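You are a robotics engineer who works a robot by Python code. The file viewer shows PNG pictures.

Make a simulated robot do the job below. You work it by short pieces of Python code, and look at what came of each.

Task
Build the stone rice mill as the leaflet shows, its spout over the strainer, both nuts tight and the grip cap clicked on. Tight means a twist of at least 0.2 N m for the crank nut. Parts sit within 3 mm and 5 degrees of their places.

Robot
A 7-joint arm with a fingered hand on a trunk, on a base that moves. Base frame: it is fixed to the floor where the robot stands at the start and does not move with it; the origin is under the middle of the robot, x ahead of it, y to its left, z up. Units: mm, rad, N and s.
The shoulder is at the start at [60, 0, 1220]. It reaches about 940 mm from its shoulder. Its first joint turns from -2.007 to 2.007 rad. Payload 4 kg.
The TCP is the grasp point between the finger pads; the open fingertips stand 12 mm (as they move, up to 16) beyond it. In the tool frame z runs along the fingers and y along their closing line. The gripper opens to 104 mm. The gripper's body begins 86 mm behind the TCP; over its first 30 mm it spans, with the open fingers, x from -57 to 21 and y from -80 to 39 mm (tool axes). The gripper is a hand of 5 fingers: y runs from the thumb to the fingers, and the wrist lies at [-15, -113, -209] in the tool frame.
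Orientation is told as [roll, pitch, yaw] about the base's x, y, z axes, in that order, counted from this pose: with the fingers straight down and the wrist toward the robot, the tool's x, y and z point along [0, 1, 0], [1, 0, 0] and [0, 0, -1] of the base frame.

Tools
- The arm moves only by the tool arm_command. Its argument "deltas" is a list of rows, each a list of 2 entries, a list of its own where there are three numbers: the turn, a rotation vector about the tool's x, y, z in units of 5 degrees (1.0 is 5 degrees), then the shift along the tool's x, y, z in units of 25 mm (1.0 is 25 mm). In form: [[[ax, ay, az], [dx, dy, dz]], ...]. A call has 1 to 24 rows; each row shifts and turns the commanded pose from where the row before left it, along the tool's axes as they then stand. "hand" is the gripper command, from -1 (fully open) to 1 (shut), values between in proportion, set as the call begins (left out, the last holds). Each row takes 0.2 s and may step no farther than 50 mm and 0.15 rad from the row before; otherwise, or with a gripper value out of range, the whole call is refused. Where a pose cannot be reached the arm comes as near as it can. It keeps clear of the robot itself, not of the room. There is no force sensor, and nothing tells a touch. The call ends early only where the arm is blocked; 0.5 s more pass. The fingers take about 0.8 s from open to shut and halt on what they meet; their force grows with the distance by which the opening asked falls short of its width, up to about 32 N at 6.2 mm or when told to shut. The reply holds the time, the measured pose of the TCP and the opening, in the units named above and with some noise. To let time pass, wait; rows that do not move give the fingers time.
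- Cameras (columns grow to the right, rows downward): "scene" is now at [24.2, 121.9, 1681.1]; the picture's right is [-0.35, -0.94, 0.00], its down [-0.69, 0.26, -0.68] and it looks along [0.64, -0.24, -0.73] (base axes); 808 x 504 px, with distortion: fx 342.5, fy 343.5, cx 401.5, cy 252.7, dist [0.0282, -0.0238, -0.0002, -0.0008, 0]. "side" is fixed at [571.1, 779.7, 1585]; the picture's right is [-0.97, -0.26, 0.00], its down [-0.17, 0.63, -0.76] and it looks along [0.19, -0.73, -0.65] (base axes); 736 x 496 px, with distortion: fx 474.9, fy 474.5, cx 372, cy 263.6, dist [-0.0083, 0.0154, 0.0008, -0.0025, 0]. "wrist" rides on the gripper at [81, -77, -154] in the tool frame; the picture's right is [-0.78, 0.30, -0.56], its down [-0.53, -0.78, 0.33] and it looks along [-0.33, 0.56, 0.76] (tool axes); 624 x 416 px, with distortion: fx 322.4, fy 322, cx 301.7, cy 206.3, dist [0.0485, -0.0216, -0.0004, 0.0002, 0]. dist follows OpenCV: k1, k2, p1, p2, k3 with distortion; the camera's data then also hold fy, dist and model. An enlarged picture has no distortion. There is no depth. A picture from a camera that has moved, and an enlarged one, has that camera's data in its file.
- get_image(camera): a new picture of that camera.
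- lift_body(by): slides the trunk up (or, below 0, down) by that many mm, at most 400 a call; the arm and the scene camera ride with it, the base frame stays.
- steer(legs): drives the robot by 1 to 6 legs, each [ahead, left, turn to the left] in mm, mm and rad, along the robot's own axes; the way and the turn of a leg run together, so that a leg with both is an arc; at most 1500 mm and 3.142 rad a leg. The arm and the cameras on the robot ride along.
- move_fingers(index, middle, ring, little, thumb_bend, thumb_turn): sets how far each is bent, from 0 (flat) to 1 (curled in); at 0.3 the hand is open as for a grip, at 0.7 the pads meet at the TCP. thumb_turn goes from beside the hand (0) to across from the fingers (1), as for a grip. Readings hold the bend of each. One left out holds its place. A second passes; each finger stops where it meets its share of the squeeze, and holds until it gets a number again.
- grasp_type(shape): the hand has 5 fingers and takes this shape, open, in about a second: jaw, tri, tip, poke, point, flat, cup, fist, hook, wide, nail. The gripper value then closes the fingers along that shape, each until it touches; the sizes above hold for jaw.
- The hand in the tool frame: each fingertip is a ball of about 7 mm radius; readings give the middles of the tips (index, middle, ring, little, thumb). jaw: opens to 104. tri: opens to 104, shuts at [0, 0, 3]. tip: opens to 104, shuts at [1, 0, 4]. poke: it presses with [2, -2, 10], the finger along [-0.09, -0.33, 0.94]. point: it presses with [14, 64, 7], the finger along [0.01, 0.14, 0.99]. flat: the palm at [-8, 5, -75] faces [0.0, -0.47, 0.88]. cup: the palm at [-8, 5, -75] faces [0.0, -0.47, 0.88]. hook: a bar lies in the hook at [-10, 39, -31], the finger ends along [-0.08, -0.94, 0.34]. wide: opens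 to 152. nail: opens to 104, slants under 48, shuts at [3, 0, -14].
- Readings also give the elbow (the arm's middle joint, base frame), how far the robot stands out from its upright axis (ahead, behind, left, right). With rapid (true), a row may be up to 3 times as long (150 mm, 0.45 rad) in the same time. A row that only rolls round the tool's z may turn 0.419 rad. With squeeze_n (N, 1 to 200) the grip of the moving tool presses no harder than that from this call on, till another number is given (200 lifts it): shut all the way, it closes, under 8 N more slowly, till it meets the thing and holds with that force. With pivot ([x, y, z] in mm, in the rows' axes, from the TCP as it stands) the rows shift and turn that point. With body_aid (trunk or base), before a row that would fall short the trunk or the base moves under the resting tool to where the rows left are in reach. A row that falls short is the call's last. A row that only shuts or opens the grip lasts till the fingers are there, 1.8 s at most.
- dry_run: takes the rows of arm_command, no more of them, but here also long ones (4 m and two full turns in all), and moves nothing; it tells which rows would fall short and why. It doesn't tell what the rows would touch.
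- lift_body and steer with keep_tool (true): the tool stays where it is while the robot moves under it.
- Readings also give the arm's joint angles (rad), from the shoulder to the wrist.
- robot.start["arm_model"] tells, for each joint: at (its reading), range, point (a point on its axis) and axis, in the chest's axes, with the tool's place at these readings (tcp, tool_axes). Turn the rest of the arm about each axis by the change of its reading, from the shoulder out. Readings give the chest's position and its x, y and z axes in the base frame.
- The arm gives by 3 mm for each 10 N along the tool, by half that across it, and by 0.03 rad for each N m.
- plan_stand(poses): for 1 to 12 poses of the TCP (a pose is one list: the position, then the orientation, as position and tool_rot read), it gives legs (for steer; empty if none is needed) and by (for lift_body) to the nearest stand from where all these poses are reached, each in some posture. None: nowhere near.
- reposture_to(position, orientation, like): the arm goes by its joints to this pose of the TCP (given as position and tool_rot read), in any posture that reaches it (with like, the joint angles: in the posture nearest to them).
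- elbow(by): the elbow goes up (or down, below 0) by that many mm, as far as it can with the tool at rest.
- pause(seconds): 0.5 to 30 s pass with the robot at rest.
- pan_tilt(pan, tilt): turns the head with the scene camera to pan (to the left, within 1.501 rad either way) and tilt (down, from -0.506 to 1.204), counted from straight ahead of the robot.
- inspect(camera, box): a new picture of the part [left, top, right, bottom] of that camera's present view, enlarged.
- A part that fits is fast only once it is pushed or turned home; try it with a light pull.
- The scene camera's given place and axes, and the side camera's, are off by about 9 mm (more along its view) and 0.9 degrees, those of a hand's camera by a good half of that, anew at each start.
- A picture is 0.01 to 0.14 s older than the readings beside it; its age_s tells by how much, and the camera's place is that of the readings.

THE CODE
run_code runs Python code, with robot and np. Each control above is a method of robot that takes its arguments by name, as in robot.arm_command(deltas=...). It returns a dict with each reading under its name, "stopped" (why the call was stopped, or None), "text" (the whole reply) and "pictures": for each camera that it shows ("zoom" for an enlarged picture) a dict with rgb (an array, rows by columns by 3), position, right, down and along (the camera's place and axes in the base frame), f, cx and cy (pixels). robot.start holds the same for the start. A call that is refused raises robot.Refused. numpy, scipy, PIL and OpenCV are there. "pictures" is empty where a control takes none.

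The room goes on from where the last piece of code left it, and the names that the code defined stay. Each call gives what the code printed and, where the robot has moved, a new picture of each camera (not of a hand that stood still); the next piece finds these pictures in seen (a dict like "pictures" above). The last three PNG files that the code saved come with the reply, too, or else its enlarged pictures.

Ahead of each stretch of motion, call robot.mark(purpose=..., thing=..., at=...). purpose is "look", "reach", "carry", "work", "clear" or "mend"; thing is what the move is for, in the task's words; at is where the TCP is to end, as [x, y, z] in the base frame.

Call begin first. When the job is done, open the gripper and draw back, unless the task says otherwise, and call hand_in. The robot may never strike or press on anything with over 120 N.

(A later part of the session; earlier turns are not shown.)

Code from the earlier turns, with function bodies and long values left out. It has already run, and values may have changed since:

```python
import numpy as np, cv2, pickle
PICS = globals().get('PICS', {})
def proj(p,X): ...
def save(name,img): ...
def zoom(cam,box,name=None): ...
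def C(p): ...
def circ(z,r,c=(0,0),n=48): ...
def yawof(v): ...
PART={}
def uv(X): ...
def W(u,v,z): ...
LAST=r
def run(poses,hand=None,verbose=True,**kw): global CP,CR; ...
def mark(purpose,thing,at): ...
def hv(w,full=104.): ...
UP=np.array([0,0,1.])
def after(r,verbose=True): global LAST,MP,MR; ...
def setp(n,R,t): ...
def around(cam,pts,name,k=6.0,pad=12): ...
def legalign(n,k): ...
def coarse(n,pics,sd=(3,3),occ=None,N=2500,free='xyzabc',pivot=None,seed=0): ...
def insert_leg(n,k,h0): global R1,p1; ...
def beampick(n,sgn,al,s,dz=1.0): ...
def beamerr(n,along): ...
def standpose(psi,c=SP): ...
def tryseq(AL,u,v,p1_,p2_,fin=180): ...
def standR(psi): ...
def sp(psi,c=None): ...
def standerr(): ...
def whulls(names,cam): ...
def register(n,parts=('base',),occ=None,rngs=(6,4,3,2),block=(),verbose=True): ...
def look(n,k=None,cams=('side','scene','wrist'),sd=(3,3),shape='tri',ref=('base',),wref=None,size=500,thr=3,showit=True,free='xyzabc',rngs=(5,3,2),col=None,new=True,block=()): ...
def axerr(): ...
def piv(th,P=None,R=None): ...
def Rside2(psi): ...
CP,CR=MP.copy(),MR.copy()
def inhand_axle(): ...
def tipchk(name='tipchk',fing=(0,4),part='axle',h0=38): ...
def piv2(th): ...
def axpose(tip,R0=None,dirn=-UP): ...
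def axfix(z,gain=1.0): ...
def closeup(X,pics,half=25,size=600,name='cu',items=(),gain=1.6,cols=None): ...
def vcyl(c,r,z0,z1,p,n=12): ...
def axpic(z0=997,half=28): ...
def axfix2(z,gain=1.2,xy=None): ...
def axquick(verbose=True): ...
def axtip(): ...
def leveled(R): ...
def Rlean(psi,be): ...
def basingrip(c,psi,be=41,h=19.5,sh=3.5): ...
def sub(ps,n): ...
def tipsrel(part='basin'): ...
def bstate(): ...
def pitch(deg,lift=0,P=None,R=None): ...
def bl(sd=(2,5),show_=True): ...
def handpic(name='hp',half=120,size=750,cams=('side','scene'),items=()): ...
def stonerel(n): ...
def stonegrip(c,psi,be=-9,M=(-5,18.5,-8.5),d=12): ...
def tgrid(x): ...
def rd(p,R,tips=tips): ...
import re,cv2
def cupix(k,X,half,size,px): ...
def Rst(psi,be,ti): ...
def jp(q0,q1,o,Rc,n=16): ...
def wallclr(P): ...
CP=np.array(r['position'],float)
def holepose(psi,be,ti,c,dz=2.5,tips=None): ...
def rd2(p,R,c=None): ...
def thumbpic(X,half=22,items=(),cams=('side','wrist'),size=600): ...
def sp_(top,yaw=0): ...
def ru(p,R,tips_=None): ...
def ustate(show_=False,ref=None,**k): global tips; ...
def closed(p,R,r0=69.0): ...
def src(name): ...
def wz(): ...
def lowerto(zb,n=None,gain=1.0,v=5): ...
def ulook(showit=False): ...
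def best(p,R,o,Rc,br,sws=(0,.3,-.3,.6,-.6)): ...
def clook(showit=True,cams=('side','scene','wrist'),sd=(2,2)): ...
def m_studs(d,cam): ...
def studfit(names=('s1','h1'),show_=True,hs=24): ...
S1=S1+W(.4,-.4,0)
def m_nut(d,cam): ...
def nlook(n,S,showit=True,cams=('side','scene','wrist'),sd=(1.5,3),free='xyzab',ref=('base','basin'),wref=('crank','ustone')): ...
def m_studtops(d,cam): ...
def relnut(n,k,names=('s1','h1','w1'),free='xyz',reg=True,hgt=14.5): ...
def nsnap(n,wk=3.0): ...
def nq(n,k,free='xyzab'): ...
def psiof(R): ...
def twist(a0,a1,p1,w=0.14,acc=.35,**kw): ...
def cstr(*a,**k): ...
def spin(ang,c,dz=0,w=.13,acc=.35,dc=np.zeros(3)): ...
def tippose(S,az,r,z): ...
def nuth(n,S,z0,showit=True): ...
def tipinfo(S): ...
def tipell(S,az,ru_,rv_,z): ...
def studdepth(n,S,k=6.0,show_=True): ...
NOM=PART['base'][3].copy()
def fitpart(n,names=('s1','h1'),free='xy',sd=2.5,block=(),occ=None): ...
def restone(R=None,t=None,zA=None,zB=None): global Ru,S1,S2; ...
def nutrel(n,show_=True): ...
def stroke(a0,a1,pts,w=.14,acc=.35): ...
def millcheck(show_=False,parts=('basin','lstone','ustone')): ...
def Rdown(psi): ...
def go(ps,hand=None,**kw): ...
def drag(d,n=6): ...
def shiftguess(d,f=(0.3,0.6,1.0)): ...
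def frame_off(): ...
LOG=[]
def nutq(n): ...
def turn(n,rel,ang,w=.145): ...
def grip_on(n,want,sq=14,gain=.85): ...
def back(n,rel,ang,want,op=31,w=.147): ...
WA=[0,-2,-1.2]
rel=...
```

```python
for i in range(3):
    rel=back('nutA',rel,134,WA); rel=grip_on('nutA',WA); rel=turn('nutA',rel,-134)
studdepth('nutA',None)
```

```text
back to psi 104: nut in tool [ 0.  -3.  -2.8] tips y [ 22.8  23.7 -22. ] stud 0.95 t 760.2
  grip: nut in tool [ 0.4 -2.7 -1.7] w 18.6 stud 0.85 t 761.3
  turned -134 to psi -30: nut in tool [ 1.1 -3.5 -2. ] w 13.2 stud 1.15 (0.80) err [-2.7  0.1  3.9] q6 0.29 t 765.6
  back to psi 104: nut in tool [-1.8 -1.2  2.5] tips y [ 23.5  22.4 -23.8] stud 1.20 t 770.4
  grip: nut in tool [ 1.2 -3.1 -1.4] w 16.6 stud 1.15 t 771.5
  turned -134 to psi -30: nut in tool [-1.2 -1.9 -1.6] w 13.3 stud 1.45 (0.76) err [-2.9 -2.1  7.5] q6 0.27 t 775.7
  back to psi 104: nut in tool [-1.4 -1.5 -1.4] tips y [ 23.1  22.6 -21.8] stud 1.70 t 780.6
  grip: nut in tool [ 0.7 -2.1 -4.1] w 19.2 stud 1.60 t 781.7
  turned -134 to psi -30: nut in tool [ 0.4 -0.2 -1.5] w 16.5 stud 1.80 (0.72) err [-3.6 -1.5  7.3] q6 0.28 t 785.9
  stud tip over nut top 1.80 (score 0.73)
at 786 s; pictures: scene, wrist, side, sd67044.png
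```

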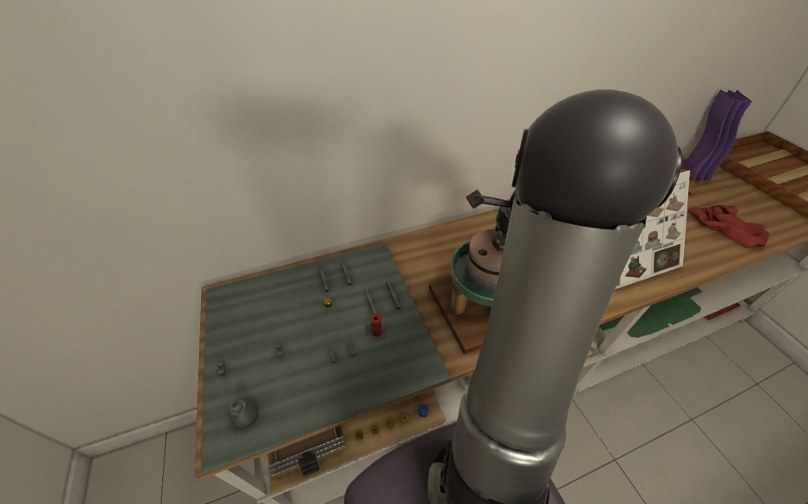

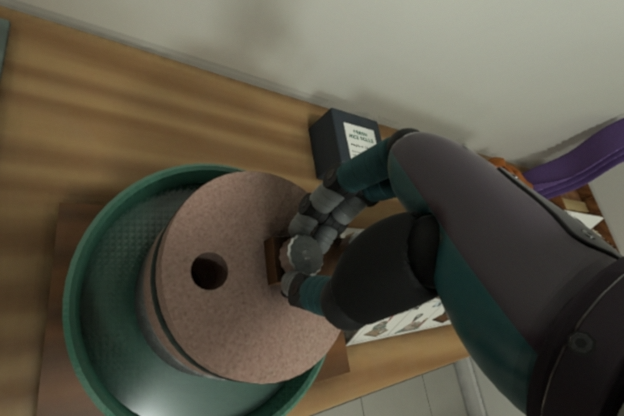

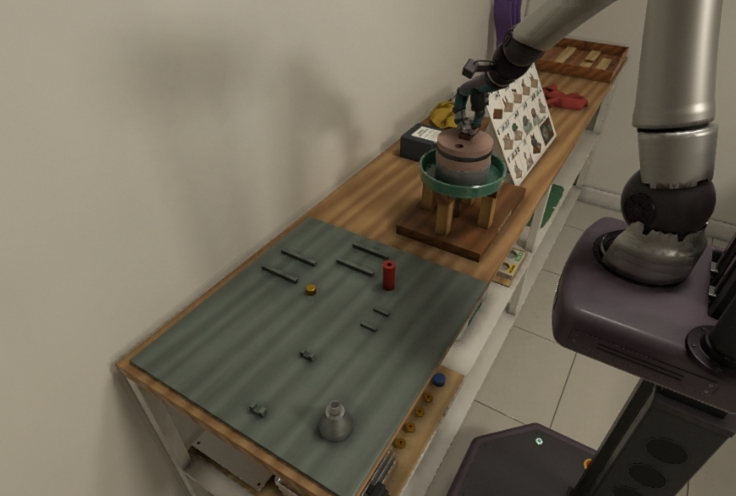

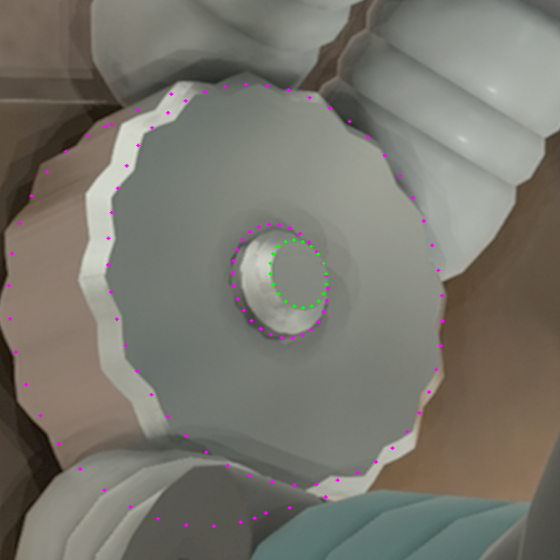

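```python
rel=back('nutA',rel,134,WA); print(uv(MP-CP)); rel=grip_on('nutA',WA); print(uv(MP-CP)); rel=turn('nutA',rel,-134)
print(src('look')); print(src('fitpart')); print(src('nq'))
```

```text
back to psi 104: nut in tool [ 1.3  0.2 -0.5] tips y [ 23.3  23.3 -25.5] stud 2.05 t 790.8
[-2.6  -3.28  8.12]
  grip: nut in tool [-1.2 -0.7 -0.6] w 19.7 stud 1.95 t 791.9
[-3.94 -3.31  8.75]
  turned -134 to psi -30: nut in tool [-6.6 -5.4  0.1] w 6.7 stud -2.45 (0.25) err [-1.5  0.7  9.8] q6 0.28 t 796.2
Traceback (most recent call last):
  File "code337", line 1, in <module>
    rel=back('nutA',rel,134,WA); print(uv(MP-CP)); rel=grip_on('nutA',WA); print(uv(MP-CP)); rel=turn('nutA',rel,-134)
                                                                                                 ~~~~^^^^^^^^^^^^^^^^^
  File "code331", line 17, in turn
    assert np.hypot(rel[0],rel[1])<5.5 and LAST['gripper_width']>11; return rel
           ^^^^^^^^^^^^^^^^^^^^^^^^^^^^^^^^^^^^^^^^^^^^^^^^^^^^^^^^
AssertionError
at 796 s; pictures: scene, wrist, side, 4953_zoom.png, 4954_zoom.png, 4955_zoom.png
```

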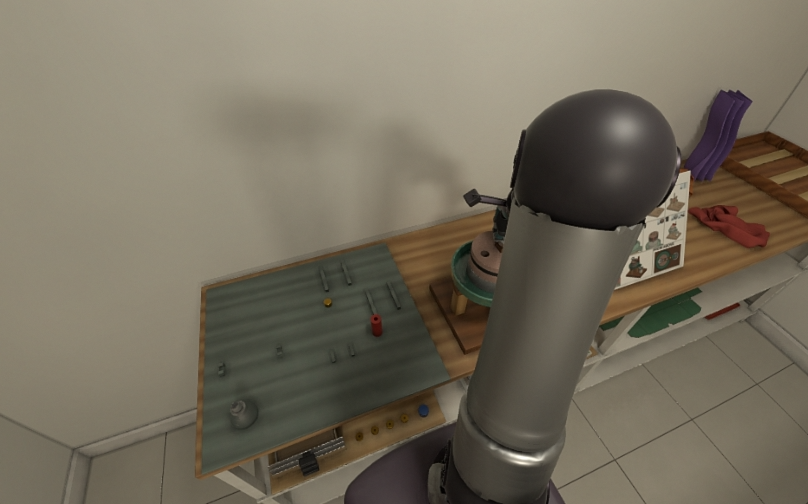

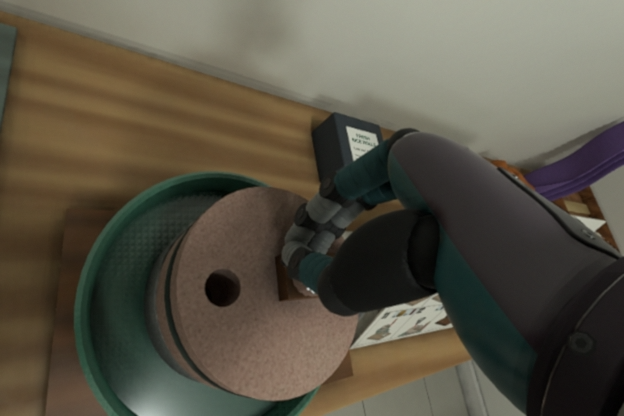

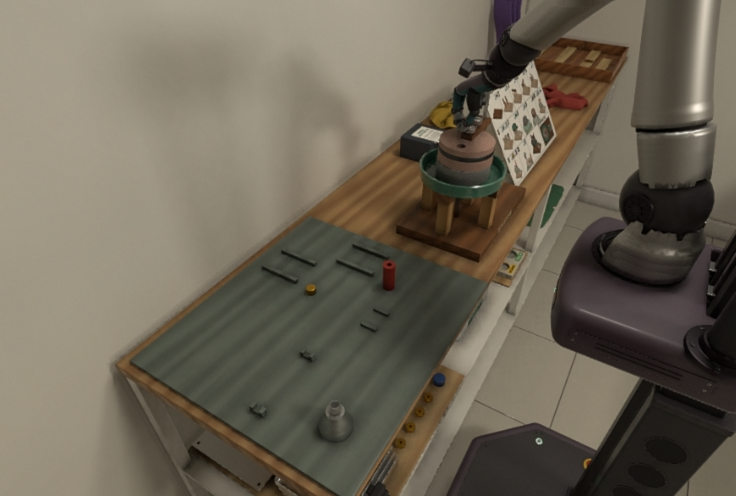

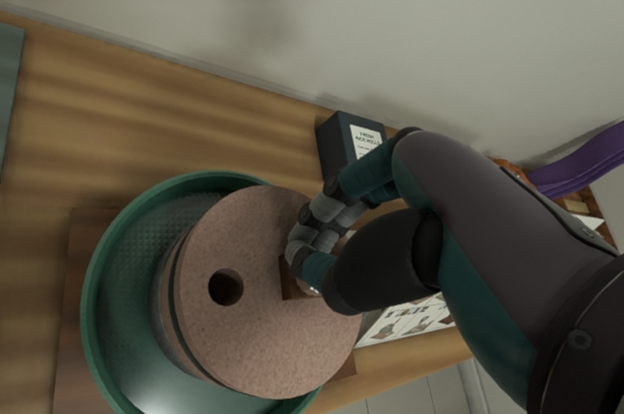

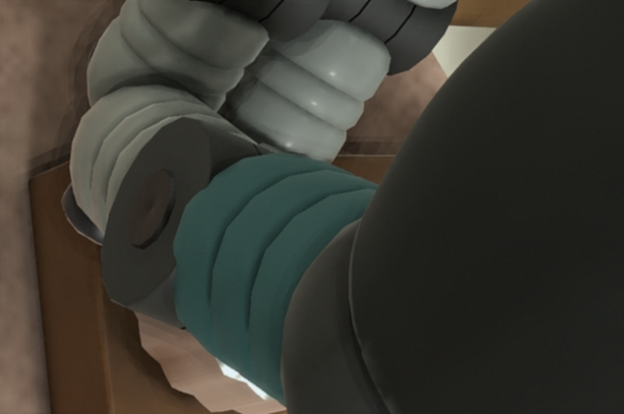

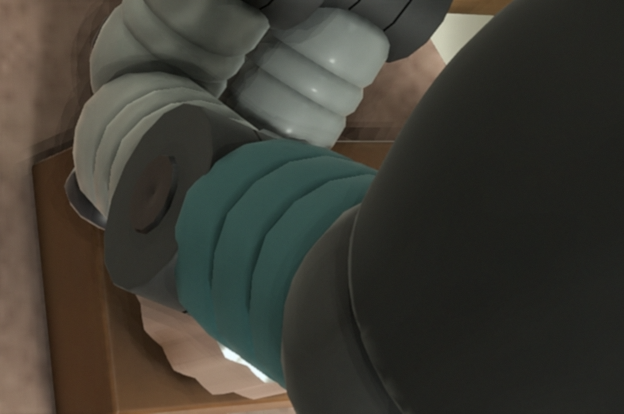

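```python
print(LAST['text'])
print(uv(MP),uv(CP))
PA=dict(PART)
millcheck(True); frame_off()
for n in ('basin','lstone','ustone'): print(n,uv(PART[n][3]-NOM).round(1),yawof(PART[n][2]))
```

```text
time: 796.2
position: [627.6, -278.1, 1120.3]
tool_rot: [0.001, -0.002, -0.827]
gripper_width: 6.7
shape: tri
bend: [0.71, 0.66, 1.0, 1.0, 0.67, 0.99]
fingertips: [[8.4, 5.3, 2.8], [-8.2, 10.3, 4.3], [-24.9, -4.2, -65.4], [-36.7, -5.7, -69.3], [7.1, -4.3, -0.6]]
joint angles: [0.59, 0.358, -0.101, 1.887, 0.443, 0.278, -0.52]
elbow: [388.4, 27.7, 1548.1]
joints allow a turn about the tool's z of: [3.316, -3.142]
trunk travel left (down, up): [-801.0, 189.0]
robot x, y, heading: [251.4, 139.3, -0.289]
stands out: [521.0, 276.0, 276.0, 358.0]
chest position: [256.3, 139.1, 1219.6]
chest axes: [[0.9588, -0.2839, -0.0023], [0.2839, 0.9588, 0.0], [0.0022, -0.0007, 1.0]]
head pan, tilt: [-0.358, 0.82]
[ 680.11  -80.4  1122.16] [ 681.63  -81.13 1112.36]
basin [ -0.1  -1.5 996.5] yaw -90.0 lean [0. 0.]  [(302, 0.3), (90, 0.17)] cam shifts [[0.6, -2.0, -1.3], [0.7, -0.5, -0.8]]
lstone [   0.3   -4.3 1043.9] yaw 17.1 lean [0. 0.]  [(105, 0.35), (18, 0.55)] cam shifts [[3.0, -8.6, -4.7], [-0.2, 0.2, 0.2]]
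ustone [  -2.3   -3.  1095. ] yaw -84.9 lean [0. 0.]  [(147, 0.39), (16, 0.23)] cam shifts [[1.1, -3.0, -1.6], [0.8, -0.8, -1.1]]
beamN [ 0.1 -0.1] lean [0. 0.]; beamF [ 0.5 -1.8] lean [0. 0.]; leg_far [-0.1  0.2] lean [ 0.4 -0.1]; leg_left [-0.4  0.1] lean [ 0.7 -1. ]
basin [ -0.1  -1.5 996.5] [-107.11  -17.11    0.  ]
lstone [   0.3   -4.3 1043.9] [ 0. 90.  0.]
ustone [  -2.3   -3.  1095. ] [-101.99  -11.99    0.  ]
at 796 s; pictures: mill67161.png
```

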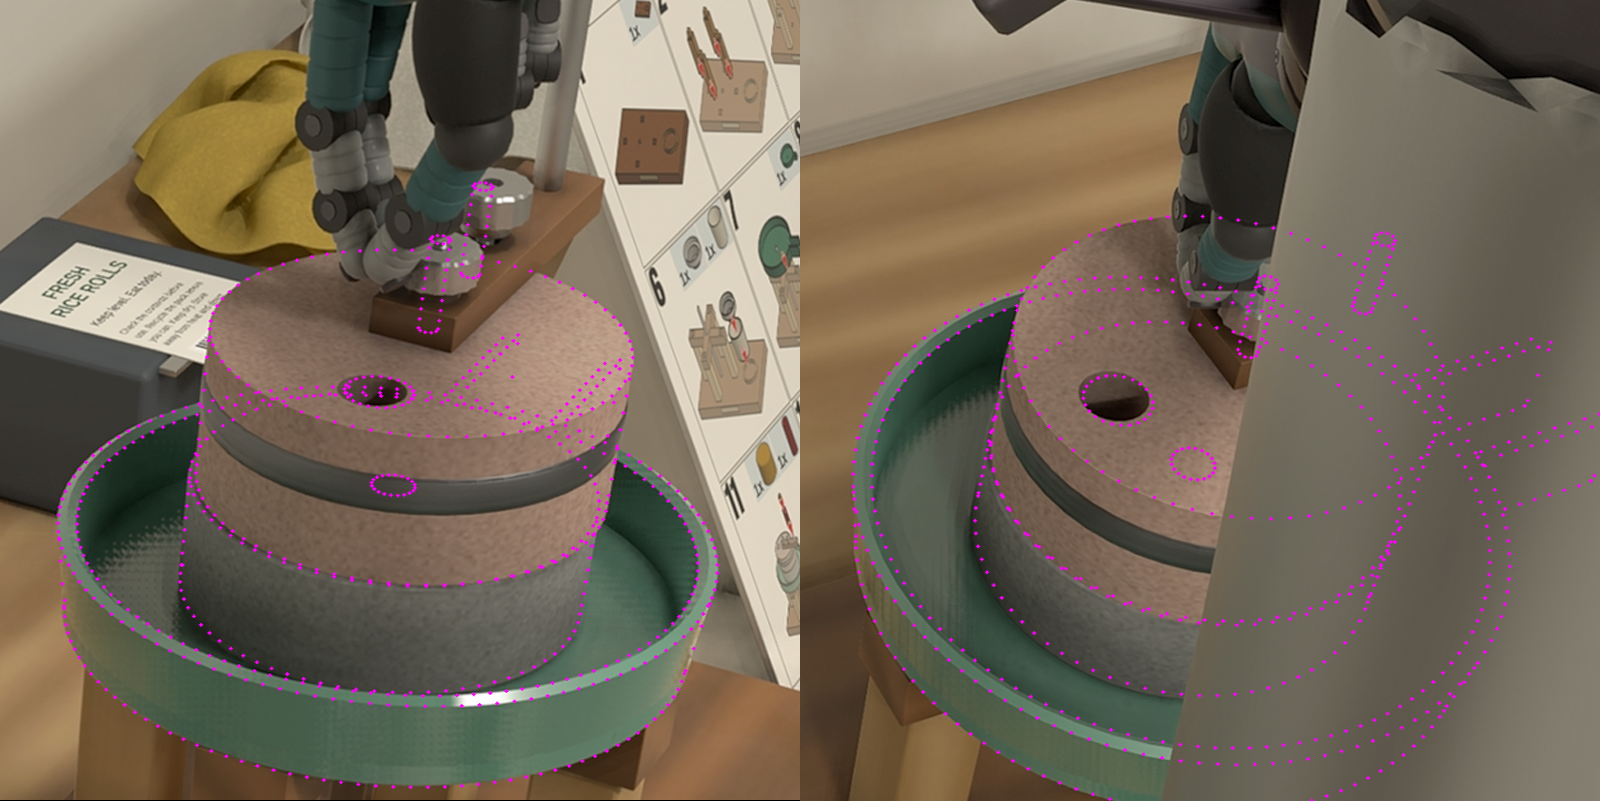

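```python
print(MR.T@(S1+UP*27-MP))
mark('mend','inner crank nut',S1+UP*37)
go([(CP+UP*3,CR),(CP+UP*7,CR),(CP+UP*10,CR),(CP+UP*11,CR)],hand=hv(33,102))
millcheck(False)
setp('nutA',np.eye(3),S1+UP*27)
print(studdepth('nutA',None)); print(MR.T@(PART['nutA'][3]-MP), uv(PART['nutA'][3]-NOM))
```

```text
[-9.47 -3.59  0.15]
t 798.3 stopped None | tcp [ 679.8  -81.5 1128.8] err [-1.9 -0.4  5.5] [-2.6 -0.1  5. ] rot [-0.01  0.41 -0.09] | w 35.0 q [ 0.57  0.35 -0.13  1.87  0.42  0.31 -0.5 ] cz 1220.8
basin [  0.2  -1.4 996.5] yaw -90.1 lean [0. 0.]  [(297, 0.28), (91, 0.16)] cam shifts [[0.6, -1.9, -1.2], [0.5, -0.4, -0.5]]
lstone [   0.4   -4.2 1043.9] yaw 17.1 lean [0. 0.]  [(109, 0.38), (17, 0.38)] cam shifts [[2.9, -8.1, -4.4], [-0.8, 0.8, 1.2]]
ustone [  -2.3   -3.  1095. ] yaw -88.2 lean [0. 0.]  [(150, 0.32), (5, 0.08)] cam shifts [[1.0, -2.9, -1.5], [0.6, -0.6, -0.8]]
  stud tip over nut top 2.00 (score 0.78)
1.999999999999984
[-7.77 -3.47  6.87] [  -1.    -11.05 1122.  ]
at 798 s; pictures: scene, wrist, side, sd67221.png
```

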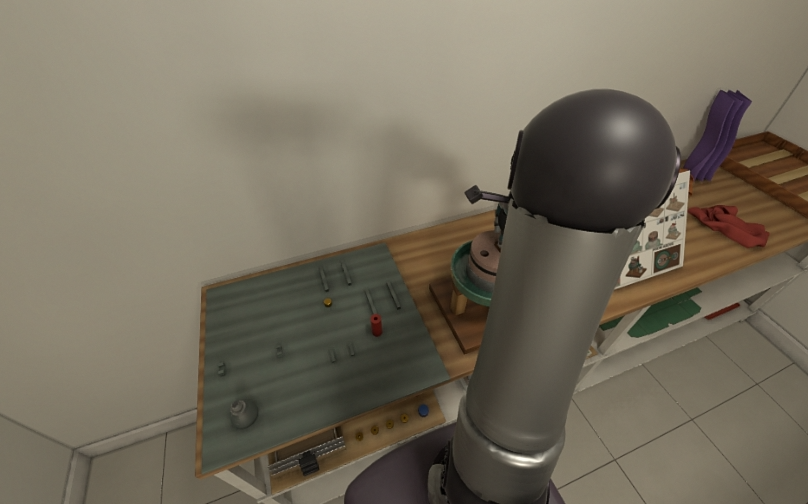

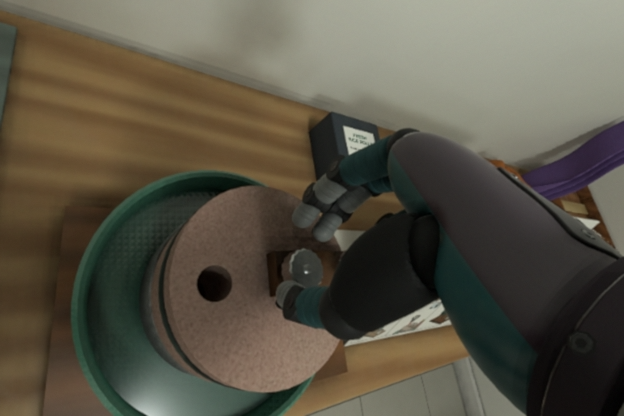

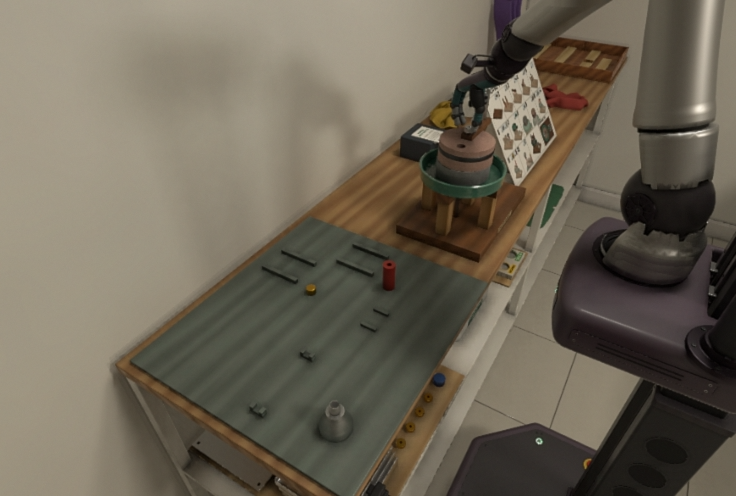

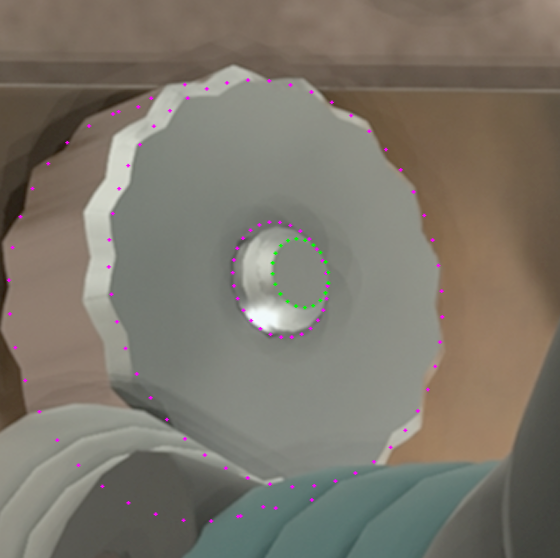

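```python
rel=MR.T@(PART['nutA'][3]-MP)
WA=[0,-2,-2.0]
c=CP+CR@[rel[0],rel[1],0]; ps=spin(85,c,0,w=.14); sh=np.array([rel[0]-WA[0],rel[1]-WA[1],0])*.9
N=len(ps)
ps=[(p+R@sh*min(1,(i+1)/3)-UP*(rel[2]-WA[2])*0.8*max(0,(i+1-(N-5))/5),R) for i,(p,R) in enumerate(ps)]
print([ (round(psiof(R)),uv(p).round(1).tolist()) for p,R in ps[::3]])
mark('reach','inner crank nut',ps[-1][0])
go(ps,hand=hv(32,102)); rel,dz,sc=nutq('nutA'); print(rel,dz,sc,LAST['fingertips'])
studdepth('nutA',None)
```

```text
[(-26, [679.8, -82.5, 1123.4]), (-3, [676.9, -85.5, 1123.4]), (20, [676.5, -84.7, 1123.4]), (44, [675.8, -84.1, 1119.1])]
t 801.3 stopped None | tcp [ 672.5  -87.3 1122.9] err [-2.9 -3.4  6.6] [-1.7 -2.   6. ] rot [-0.42  0.16 -0.4 ] | w 33.7 q [ 1.09  0.71  0.39  1.36  0.41  1.23 -1.88] cz 1220.5
[ 0.88 -1.13  0.88] 2.0999999999999837 0.63 [[7.6, 24.1, 3.8], [-8.3, 24.2, 3.4], [-24.5, -6.9, -55.3], [-36.7, -8.5, -61.6], [-0.9, -24.4, 2.9]]
  stud tip over nut top 2.10 (score 0.63)
at 801 s; pictures: scene, wrist, side, sd67282.png
```

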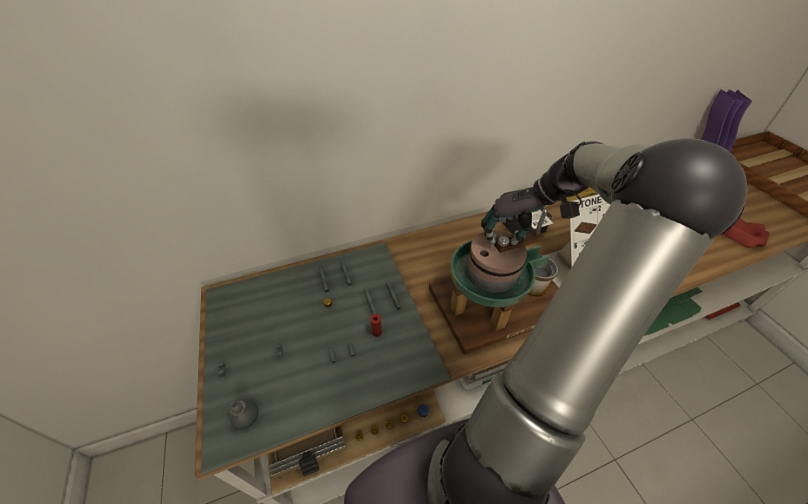

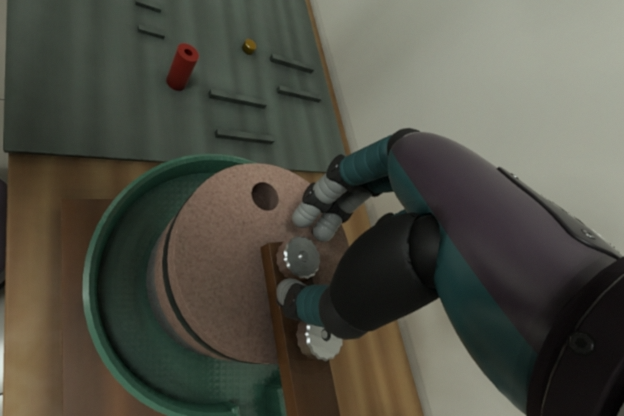

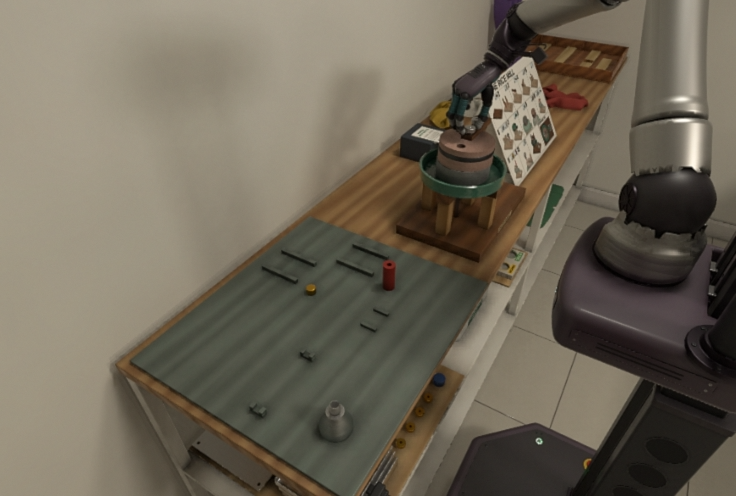

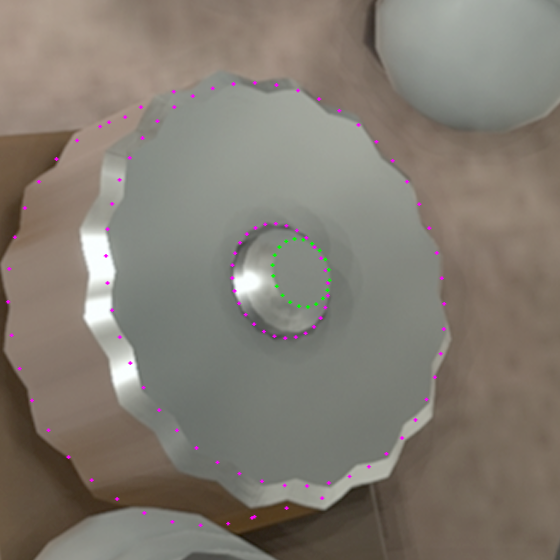

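```python
def rect(p,c,half,n=500):
    g=np.linspace(-half,half,n); X,Y=np.meshgrid(g,-g)
    U=W(1,0,0)-W(0,0,0); V=W(0,1,0)-W(0,0,0)
    P=c+X[...,None]*U+Y[...,None]*V; q=proj(p,P.reshape(-1,3)).reshape(n,n,2).astype(np.float32)
    return cv2.remap(np.ascontiguousarray(p['rgb']),q[...,0],q[...,1],cv2.INTER_CUBIC)
def knurl(n,nt=None):
    p=C('wn'); c=PART[n][3]; U=W(1,0,0)-W(0,0,0); V=W(0,1,0)-W(0,0,0)
    th=np.radians(np.arange(0,360,.5)); rr=np.arange(10.0,13.6,0.05)
    P=c+rr[:,None,None]*(np.cos(th)[None,:,None]*U+np.sin(th)[None,:,None]*V)
    q=proj(p,P.reshape(-1,3)).reshape(len(rr),len(th),2).astype(np.float32)
    I=cv2.remap(np.ascontiguousarray(p['rgb']).astype(np.float32),q[...,0],q[...,1],cv2.INTER_CUBIC)
    return I
I=knurl('nutA'); a=rect(C('wn'),PART['nutA'][3],15)
save('kn1',np.vstack([cv2.resize(I.clip(0,255).astype(np.uint8),(1440,300)),np.pad(a,((0,0),(0,940),(0,0)))]))
```

```text
at 801 s; pictures: kn1.png
```

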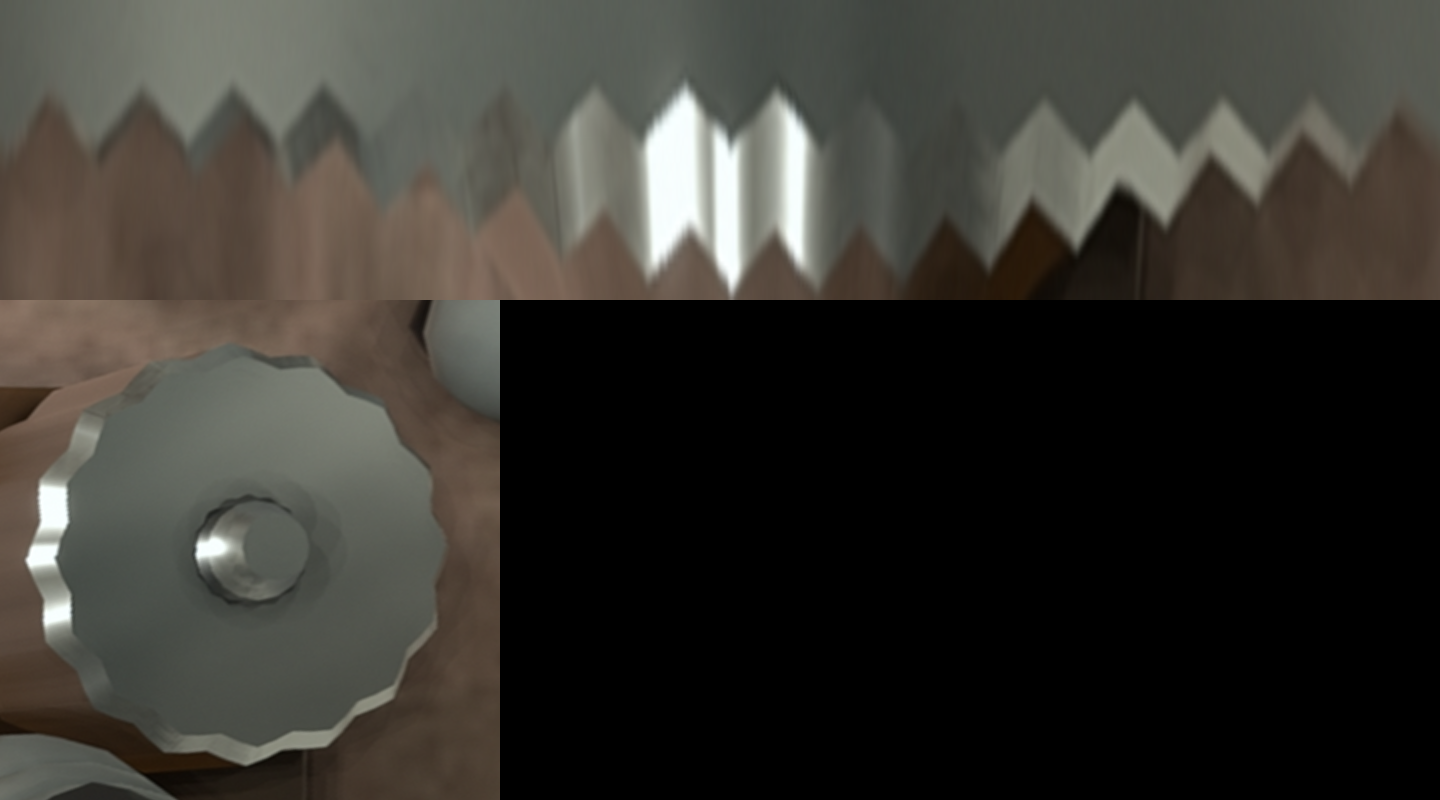

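```python
from scipy.ndimage import gaussian_filter
def phase(n):
    I=knurl(n); G=np.sqrt((gaussian_filter(I,(1.2,1,0),order=(1,0,0),mode=('nearest','wrap','nearest'))**2).sum(-1)); G=np.minimum(G,3.0)
    th=np.radians(np.arange(0,360,.5)); bs=(0,)
    for ph in np.arange(0,22.5,.25):
        x=((np.degrees(th)-ph)/22.5)%1; r0=11.05+0.72*np.abs(2*x-1)
        for dx in np.arange(-.4,.41,.1):
            for dy in np.arange(-.4,.41,.1):
                r=r0+dx*np.cos(th)+dy*np.sin(th); s=G[np.round((r-10)/.05).astype(int),np.arange(720)].mean()
                if s>bs[0]: bs=(s,ph,dx,dy)
    return bs[1],round(bs[0],2)
def stoneyaw():
    """yaw from the feed hole and the inner stud, hand camera"""
    Ru_,tu=PART['ustone'][2:]; h=tu+leveled(Ru_)@[-39.7,0,0]; h[2]=1095
    around('wrist',h+circ(0,14,n=16)[:,:3],'wh',5,pad=10); PICS['wh'].pop('extra',None)
    a=rect(C('wh'),h,20,400).astype(float).sum(-1); a=gaussian_filter(a,2)
    gy,gx=np.gradient(a); th=np.linspace(0,2*np.pi,60,endpoint=False); bs=(-1e9,)
    for dx in np.arange(-70,71,1):
        for dy in np.arange(-70,71,1):
            x=np.round(199.5+dx+103.5*np.cos(th)).astype(int); y=np.round(199.5+dy+103.5*np.sin(th)).astype(int)
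            s=np.minimum(gx[y,x]*np.cos(th)+gy[y,x]*np.sin(th),8).mean()
            if s>bs[0]: bs=(s,dx,dy)
    hu=uv(h)[:2]+np.array([bs[1],-bs[2]])*.1; d=uv(PART['nutA'][3])[:2]-hu
    ctr=hu+d/np.linalg.norm(d)*39.7-uv(NOM)[:2]
    return round(float(np.degrees(np.arctan2(d[1],d[0]))),1),round(float(np.linalg.norm(d)),1),ctr.round(1)
def fullw():
    w=zoom('wrist',[0,0,624,416]); return w
print(phase('nutA'),stoneyaw())
mark('work','inner crank nut',PART['nutA'][3])
rel=grip_on('nutA',WA,sq=200)
print(phase('nutA'),stoneyaw(),LAST['fingertips'],LAST['bend'])
```

```text
(np.float64(2.25), np.float32(2.73)) (-87.8, 47.6, array([-3. , -4.4]))
  grip: nut in tool [ 0.2 -2.4 -2.4] w 20.0 stud 2.10 t 802.3
(np.float64(2.5), np.float32(2.71)) (-87.9, 47.3, array([-3.5, -4.4])) [[8.8, 13.5, 4.1], [-7.6, 13.9, 4.1], [-24.5, -6.9, -55.3], [-36.7, -8.5, -61.6], [-0.3, -22.3, 2.4]] [0.64, 0.65, 0.95, 0.96, 0.59, 1.0]
at 802 s; pictures: scene, wrist, side, 5011_zoom.png, 5012_zoom.png, 5013_zoom.png
```

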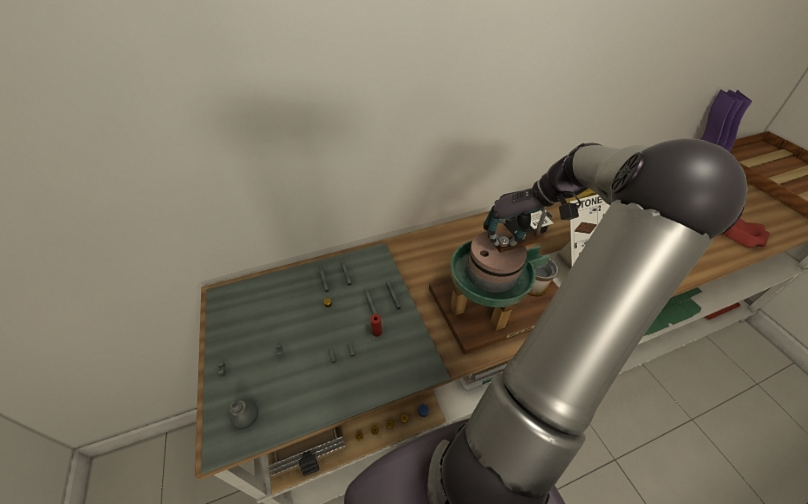

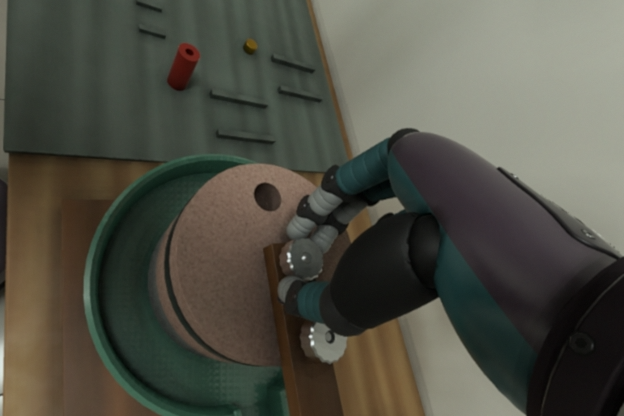

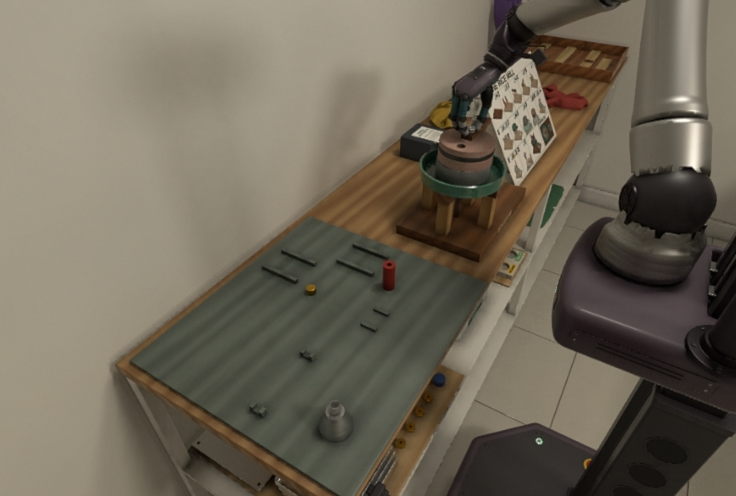

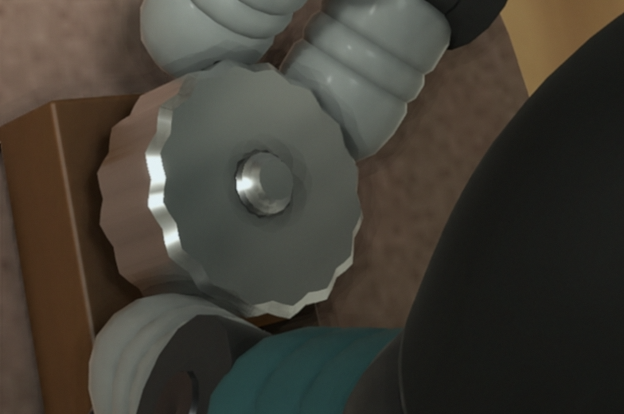

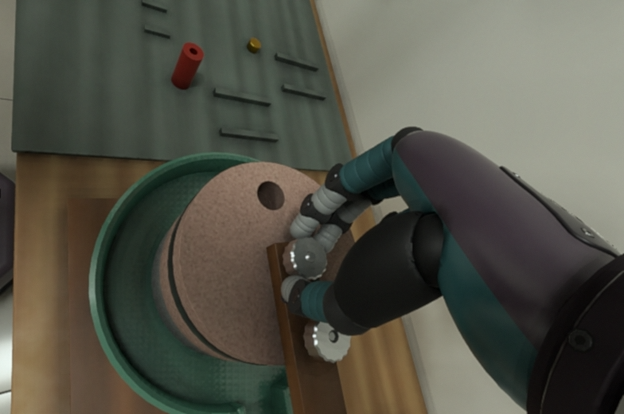

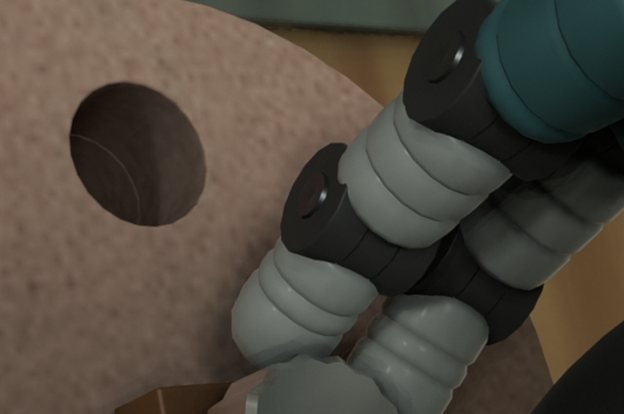

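```python
def tstep(n,ang,w=.09):
    global rel
    c=CP+CR@[rel[0],rel[1],0]; ps=spin(ang,c,0,w=w); go(ps,verbose=False); rel,dz,sc=nutq(n)
    ph=phase(n); sy=stoneyaw() if n=='nutA' else None
    ft=np.array(LAST['fingertips'])[[0,1,4]]
    print('psi cmd %.1f meas %.2f'%(psiof(CR),psiof(MR)),'phase',ph[0],'stone',sy,'rel',rel.round(1),'stud %.2f'%dz,'tips',ft.tolist(),'q7',LAST['joint angles'][6],'t',LAST['time'])
print(psiof(CR),psiof(MR))
tstep('nutA',-10)
```

```text
55.0 54.68596884221631
psi cmd 45.0 meas 45.21 phase 22.25 stone (-87.7, 47.7, array([-2.4, -4.3])) rel [-1.5 -0.6 -2.1] stud 2.15 tips [[9.9, 11.2, 2.8], [-10.7, 12.7, 3.0], [-2.1, -17.8, 2.1]] q7 -1.801 t 803.6
at 804 s; pictures: scene, wrist, side, 5020_zoom.png, 5021_zoom.png, 5022_zoom.png
```

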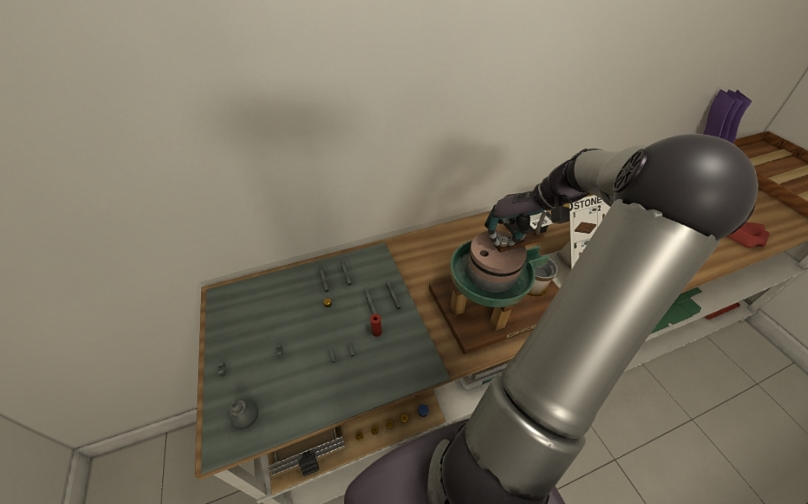

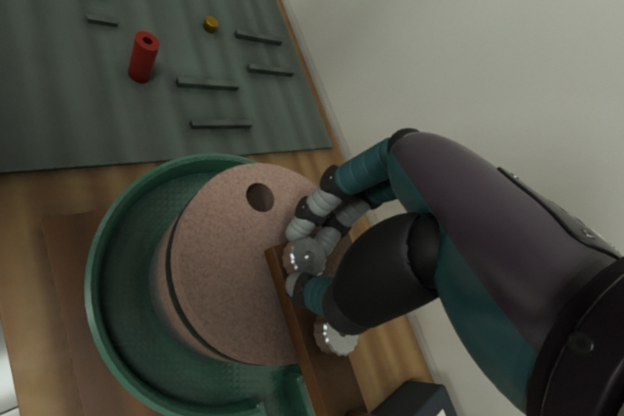

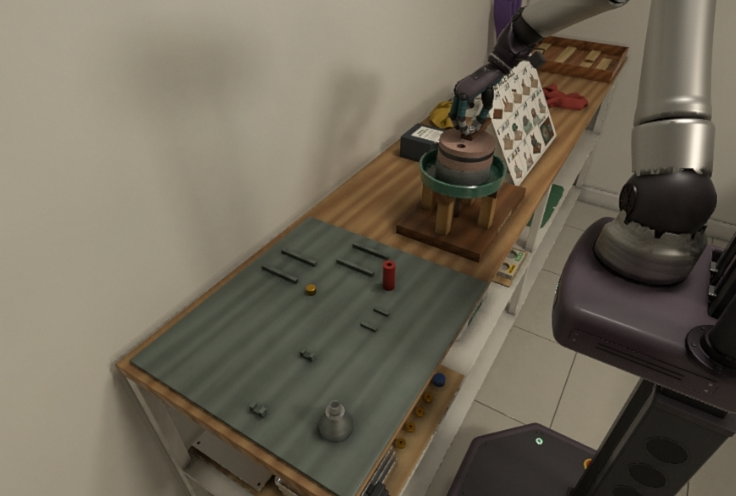

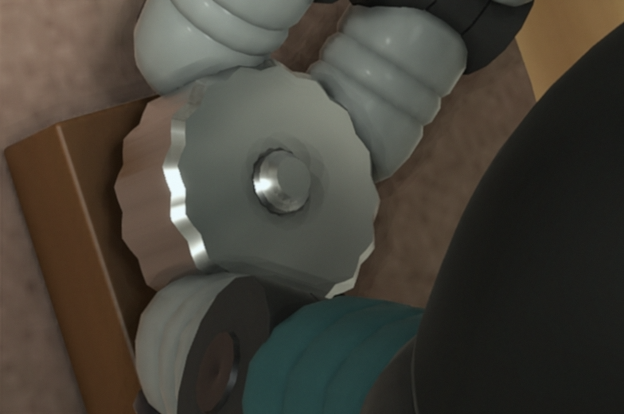

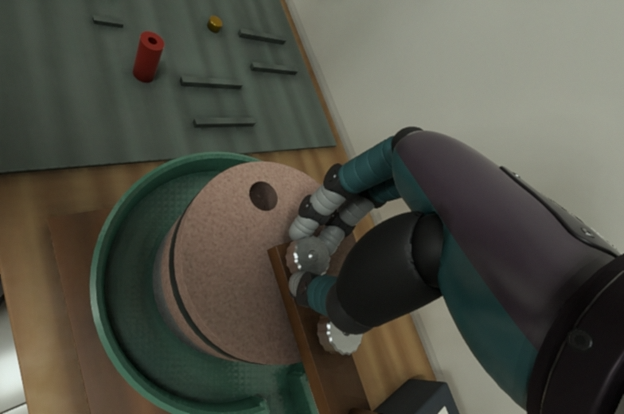

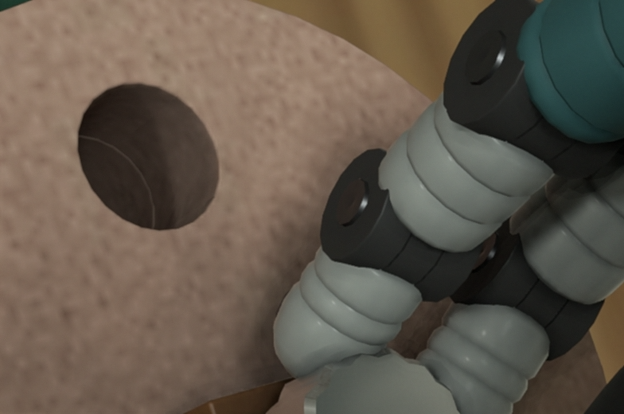

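```python
tstep('nutA',-10)
```

```text
psi cmd 35.0 meas 35.12 phase 11.75 stone (-88.0, 47.8, array([-2.7, -4.2])) rel [-1.2 -0.3 -2.2] stud 2.10 tips [[8.8, 12.3, 3.1], [-11.3, 13.3, 3.1], [-1.8, -17.0, 2.2]] q7 -1.717 t 804.7
at 805 s; pictures: scene, wrist, side, 5029_zoom.png, 5030_zoom.png, 5031_zoom.png
```

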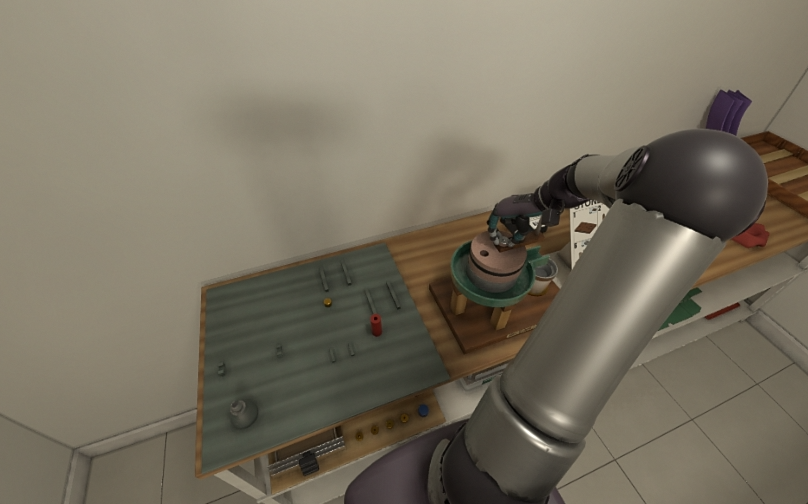

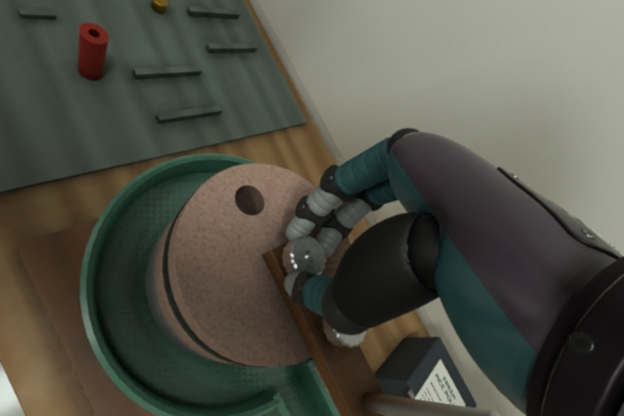

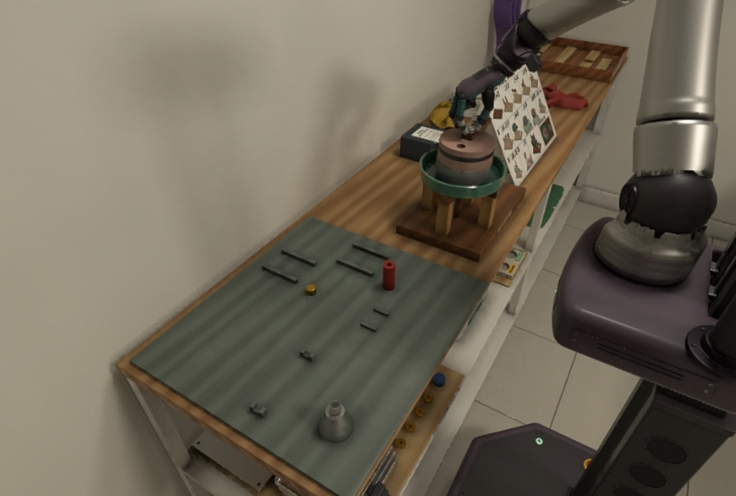

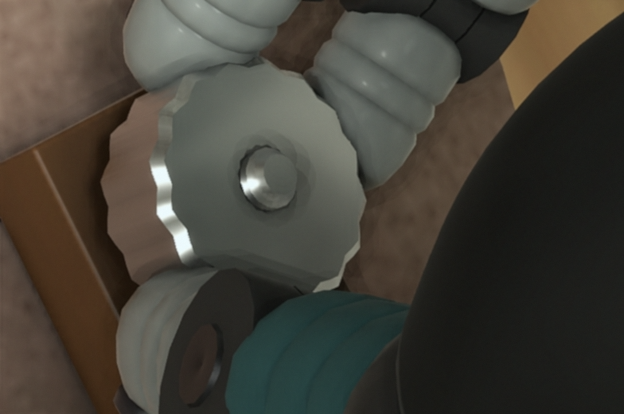

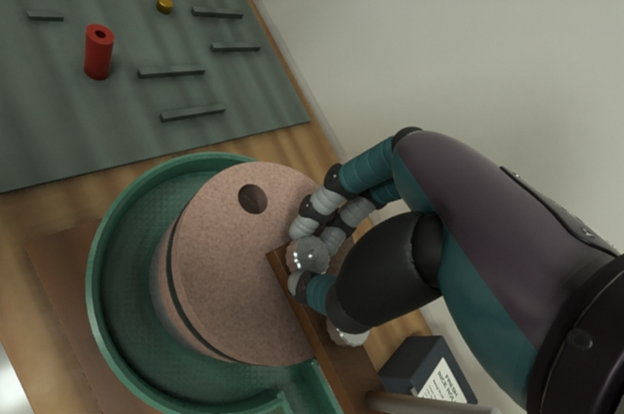

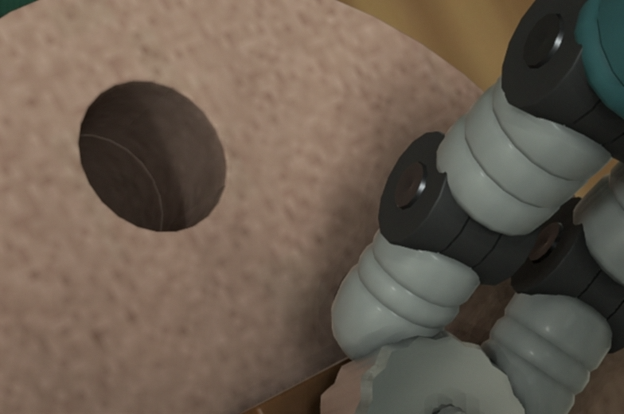

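```python
def tstep(n,ang,w=.12):
    global rel,PH
    p0=psiof(MR)
    c=CP+CR@[rel[0],rel[1],0]; ps=spin(ang,c,0,w=w); go(ps,verbose=False); rel,dz,sc=nutq(n)
    ph=phase(n)[0]; sy=stoneyaw() if n=='nutA' else None
    ft=np.array(LAST['fingertips'])[[0,1,4]]
    dh=(psiof(MR)-p0+180)%360-180; lag=((ph-PH)-dh+6)%22.5-6; PH=ph
    print('psi cmd %.1f meas %.2f'%(psiof(CR),psiof(MR)),'phase',ph,'LAG %.1f'%lag,'stone',sy,'rel',rel.round(1),'stud %.2f'%dz,'tips',ft.tolist(),'t',LAST['time'])
    return lag,sy
PH=11.75
for i in range(3):
    lag,sy=tstep('nutA',-20)
    if abs(lag)>3 or sy[0]<-89.5: break
```

```text
psi cmd 15.0 meas 14.53 phase 7.75 LAG -5.9 stone (-89.3, 47.7, array([-0.2,  1.1])) rel [ 6.9  2.1 -1.7] stud 2.10 tips [[17.3, 14.5, 4.0], [-9.7, 1.8, -1.2], [-2.9, -10.4, 0.1]] t 806.1
at 806 s; pictures: scene, wrist, side, 5038_zoom.png, 5039_zoom.png, 5040_zoom.png
```

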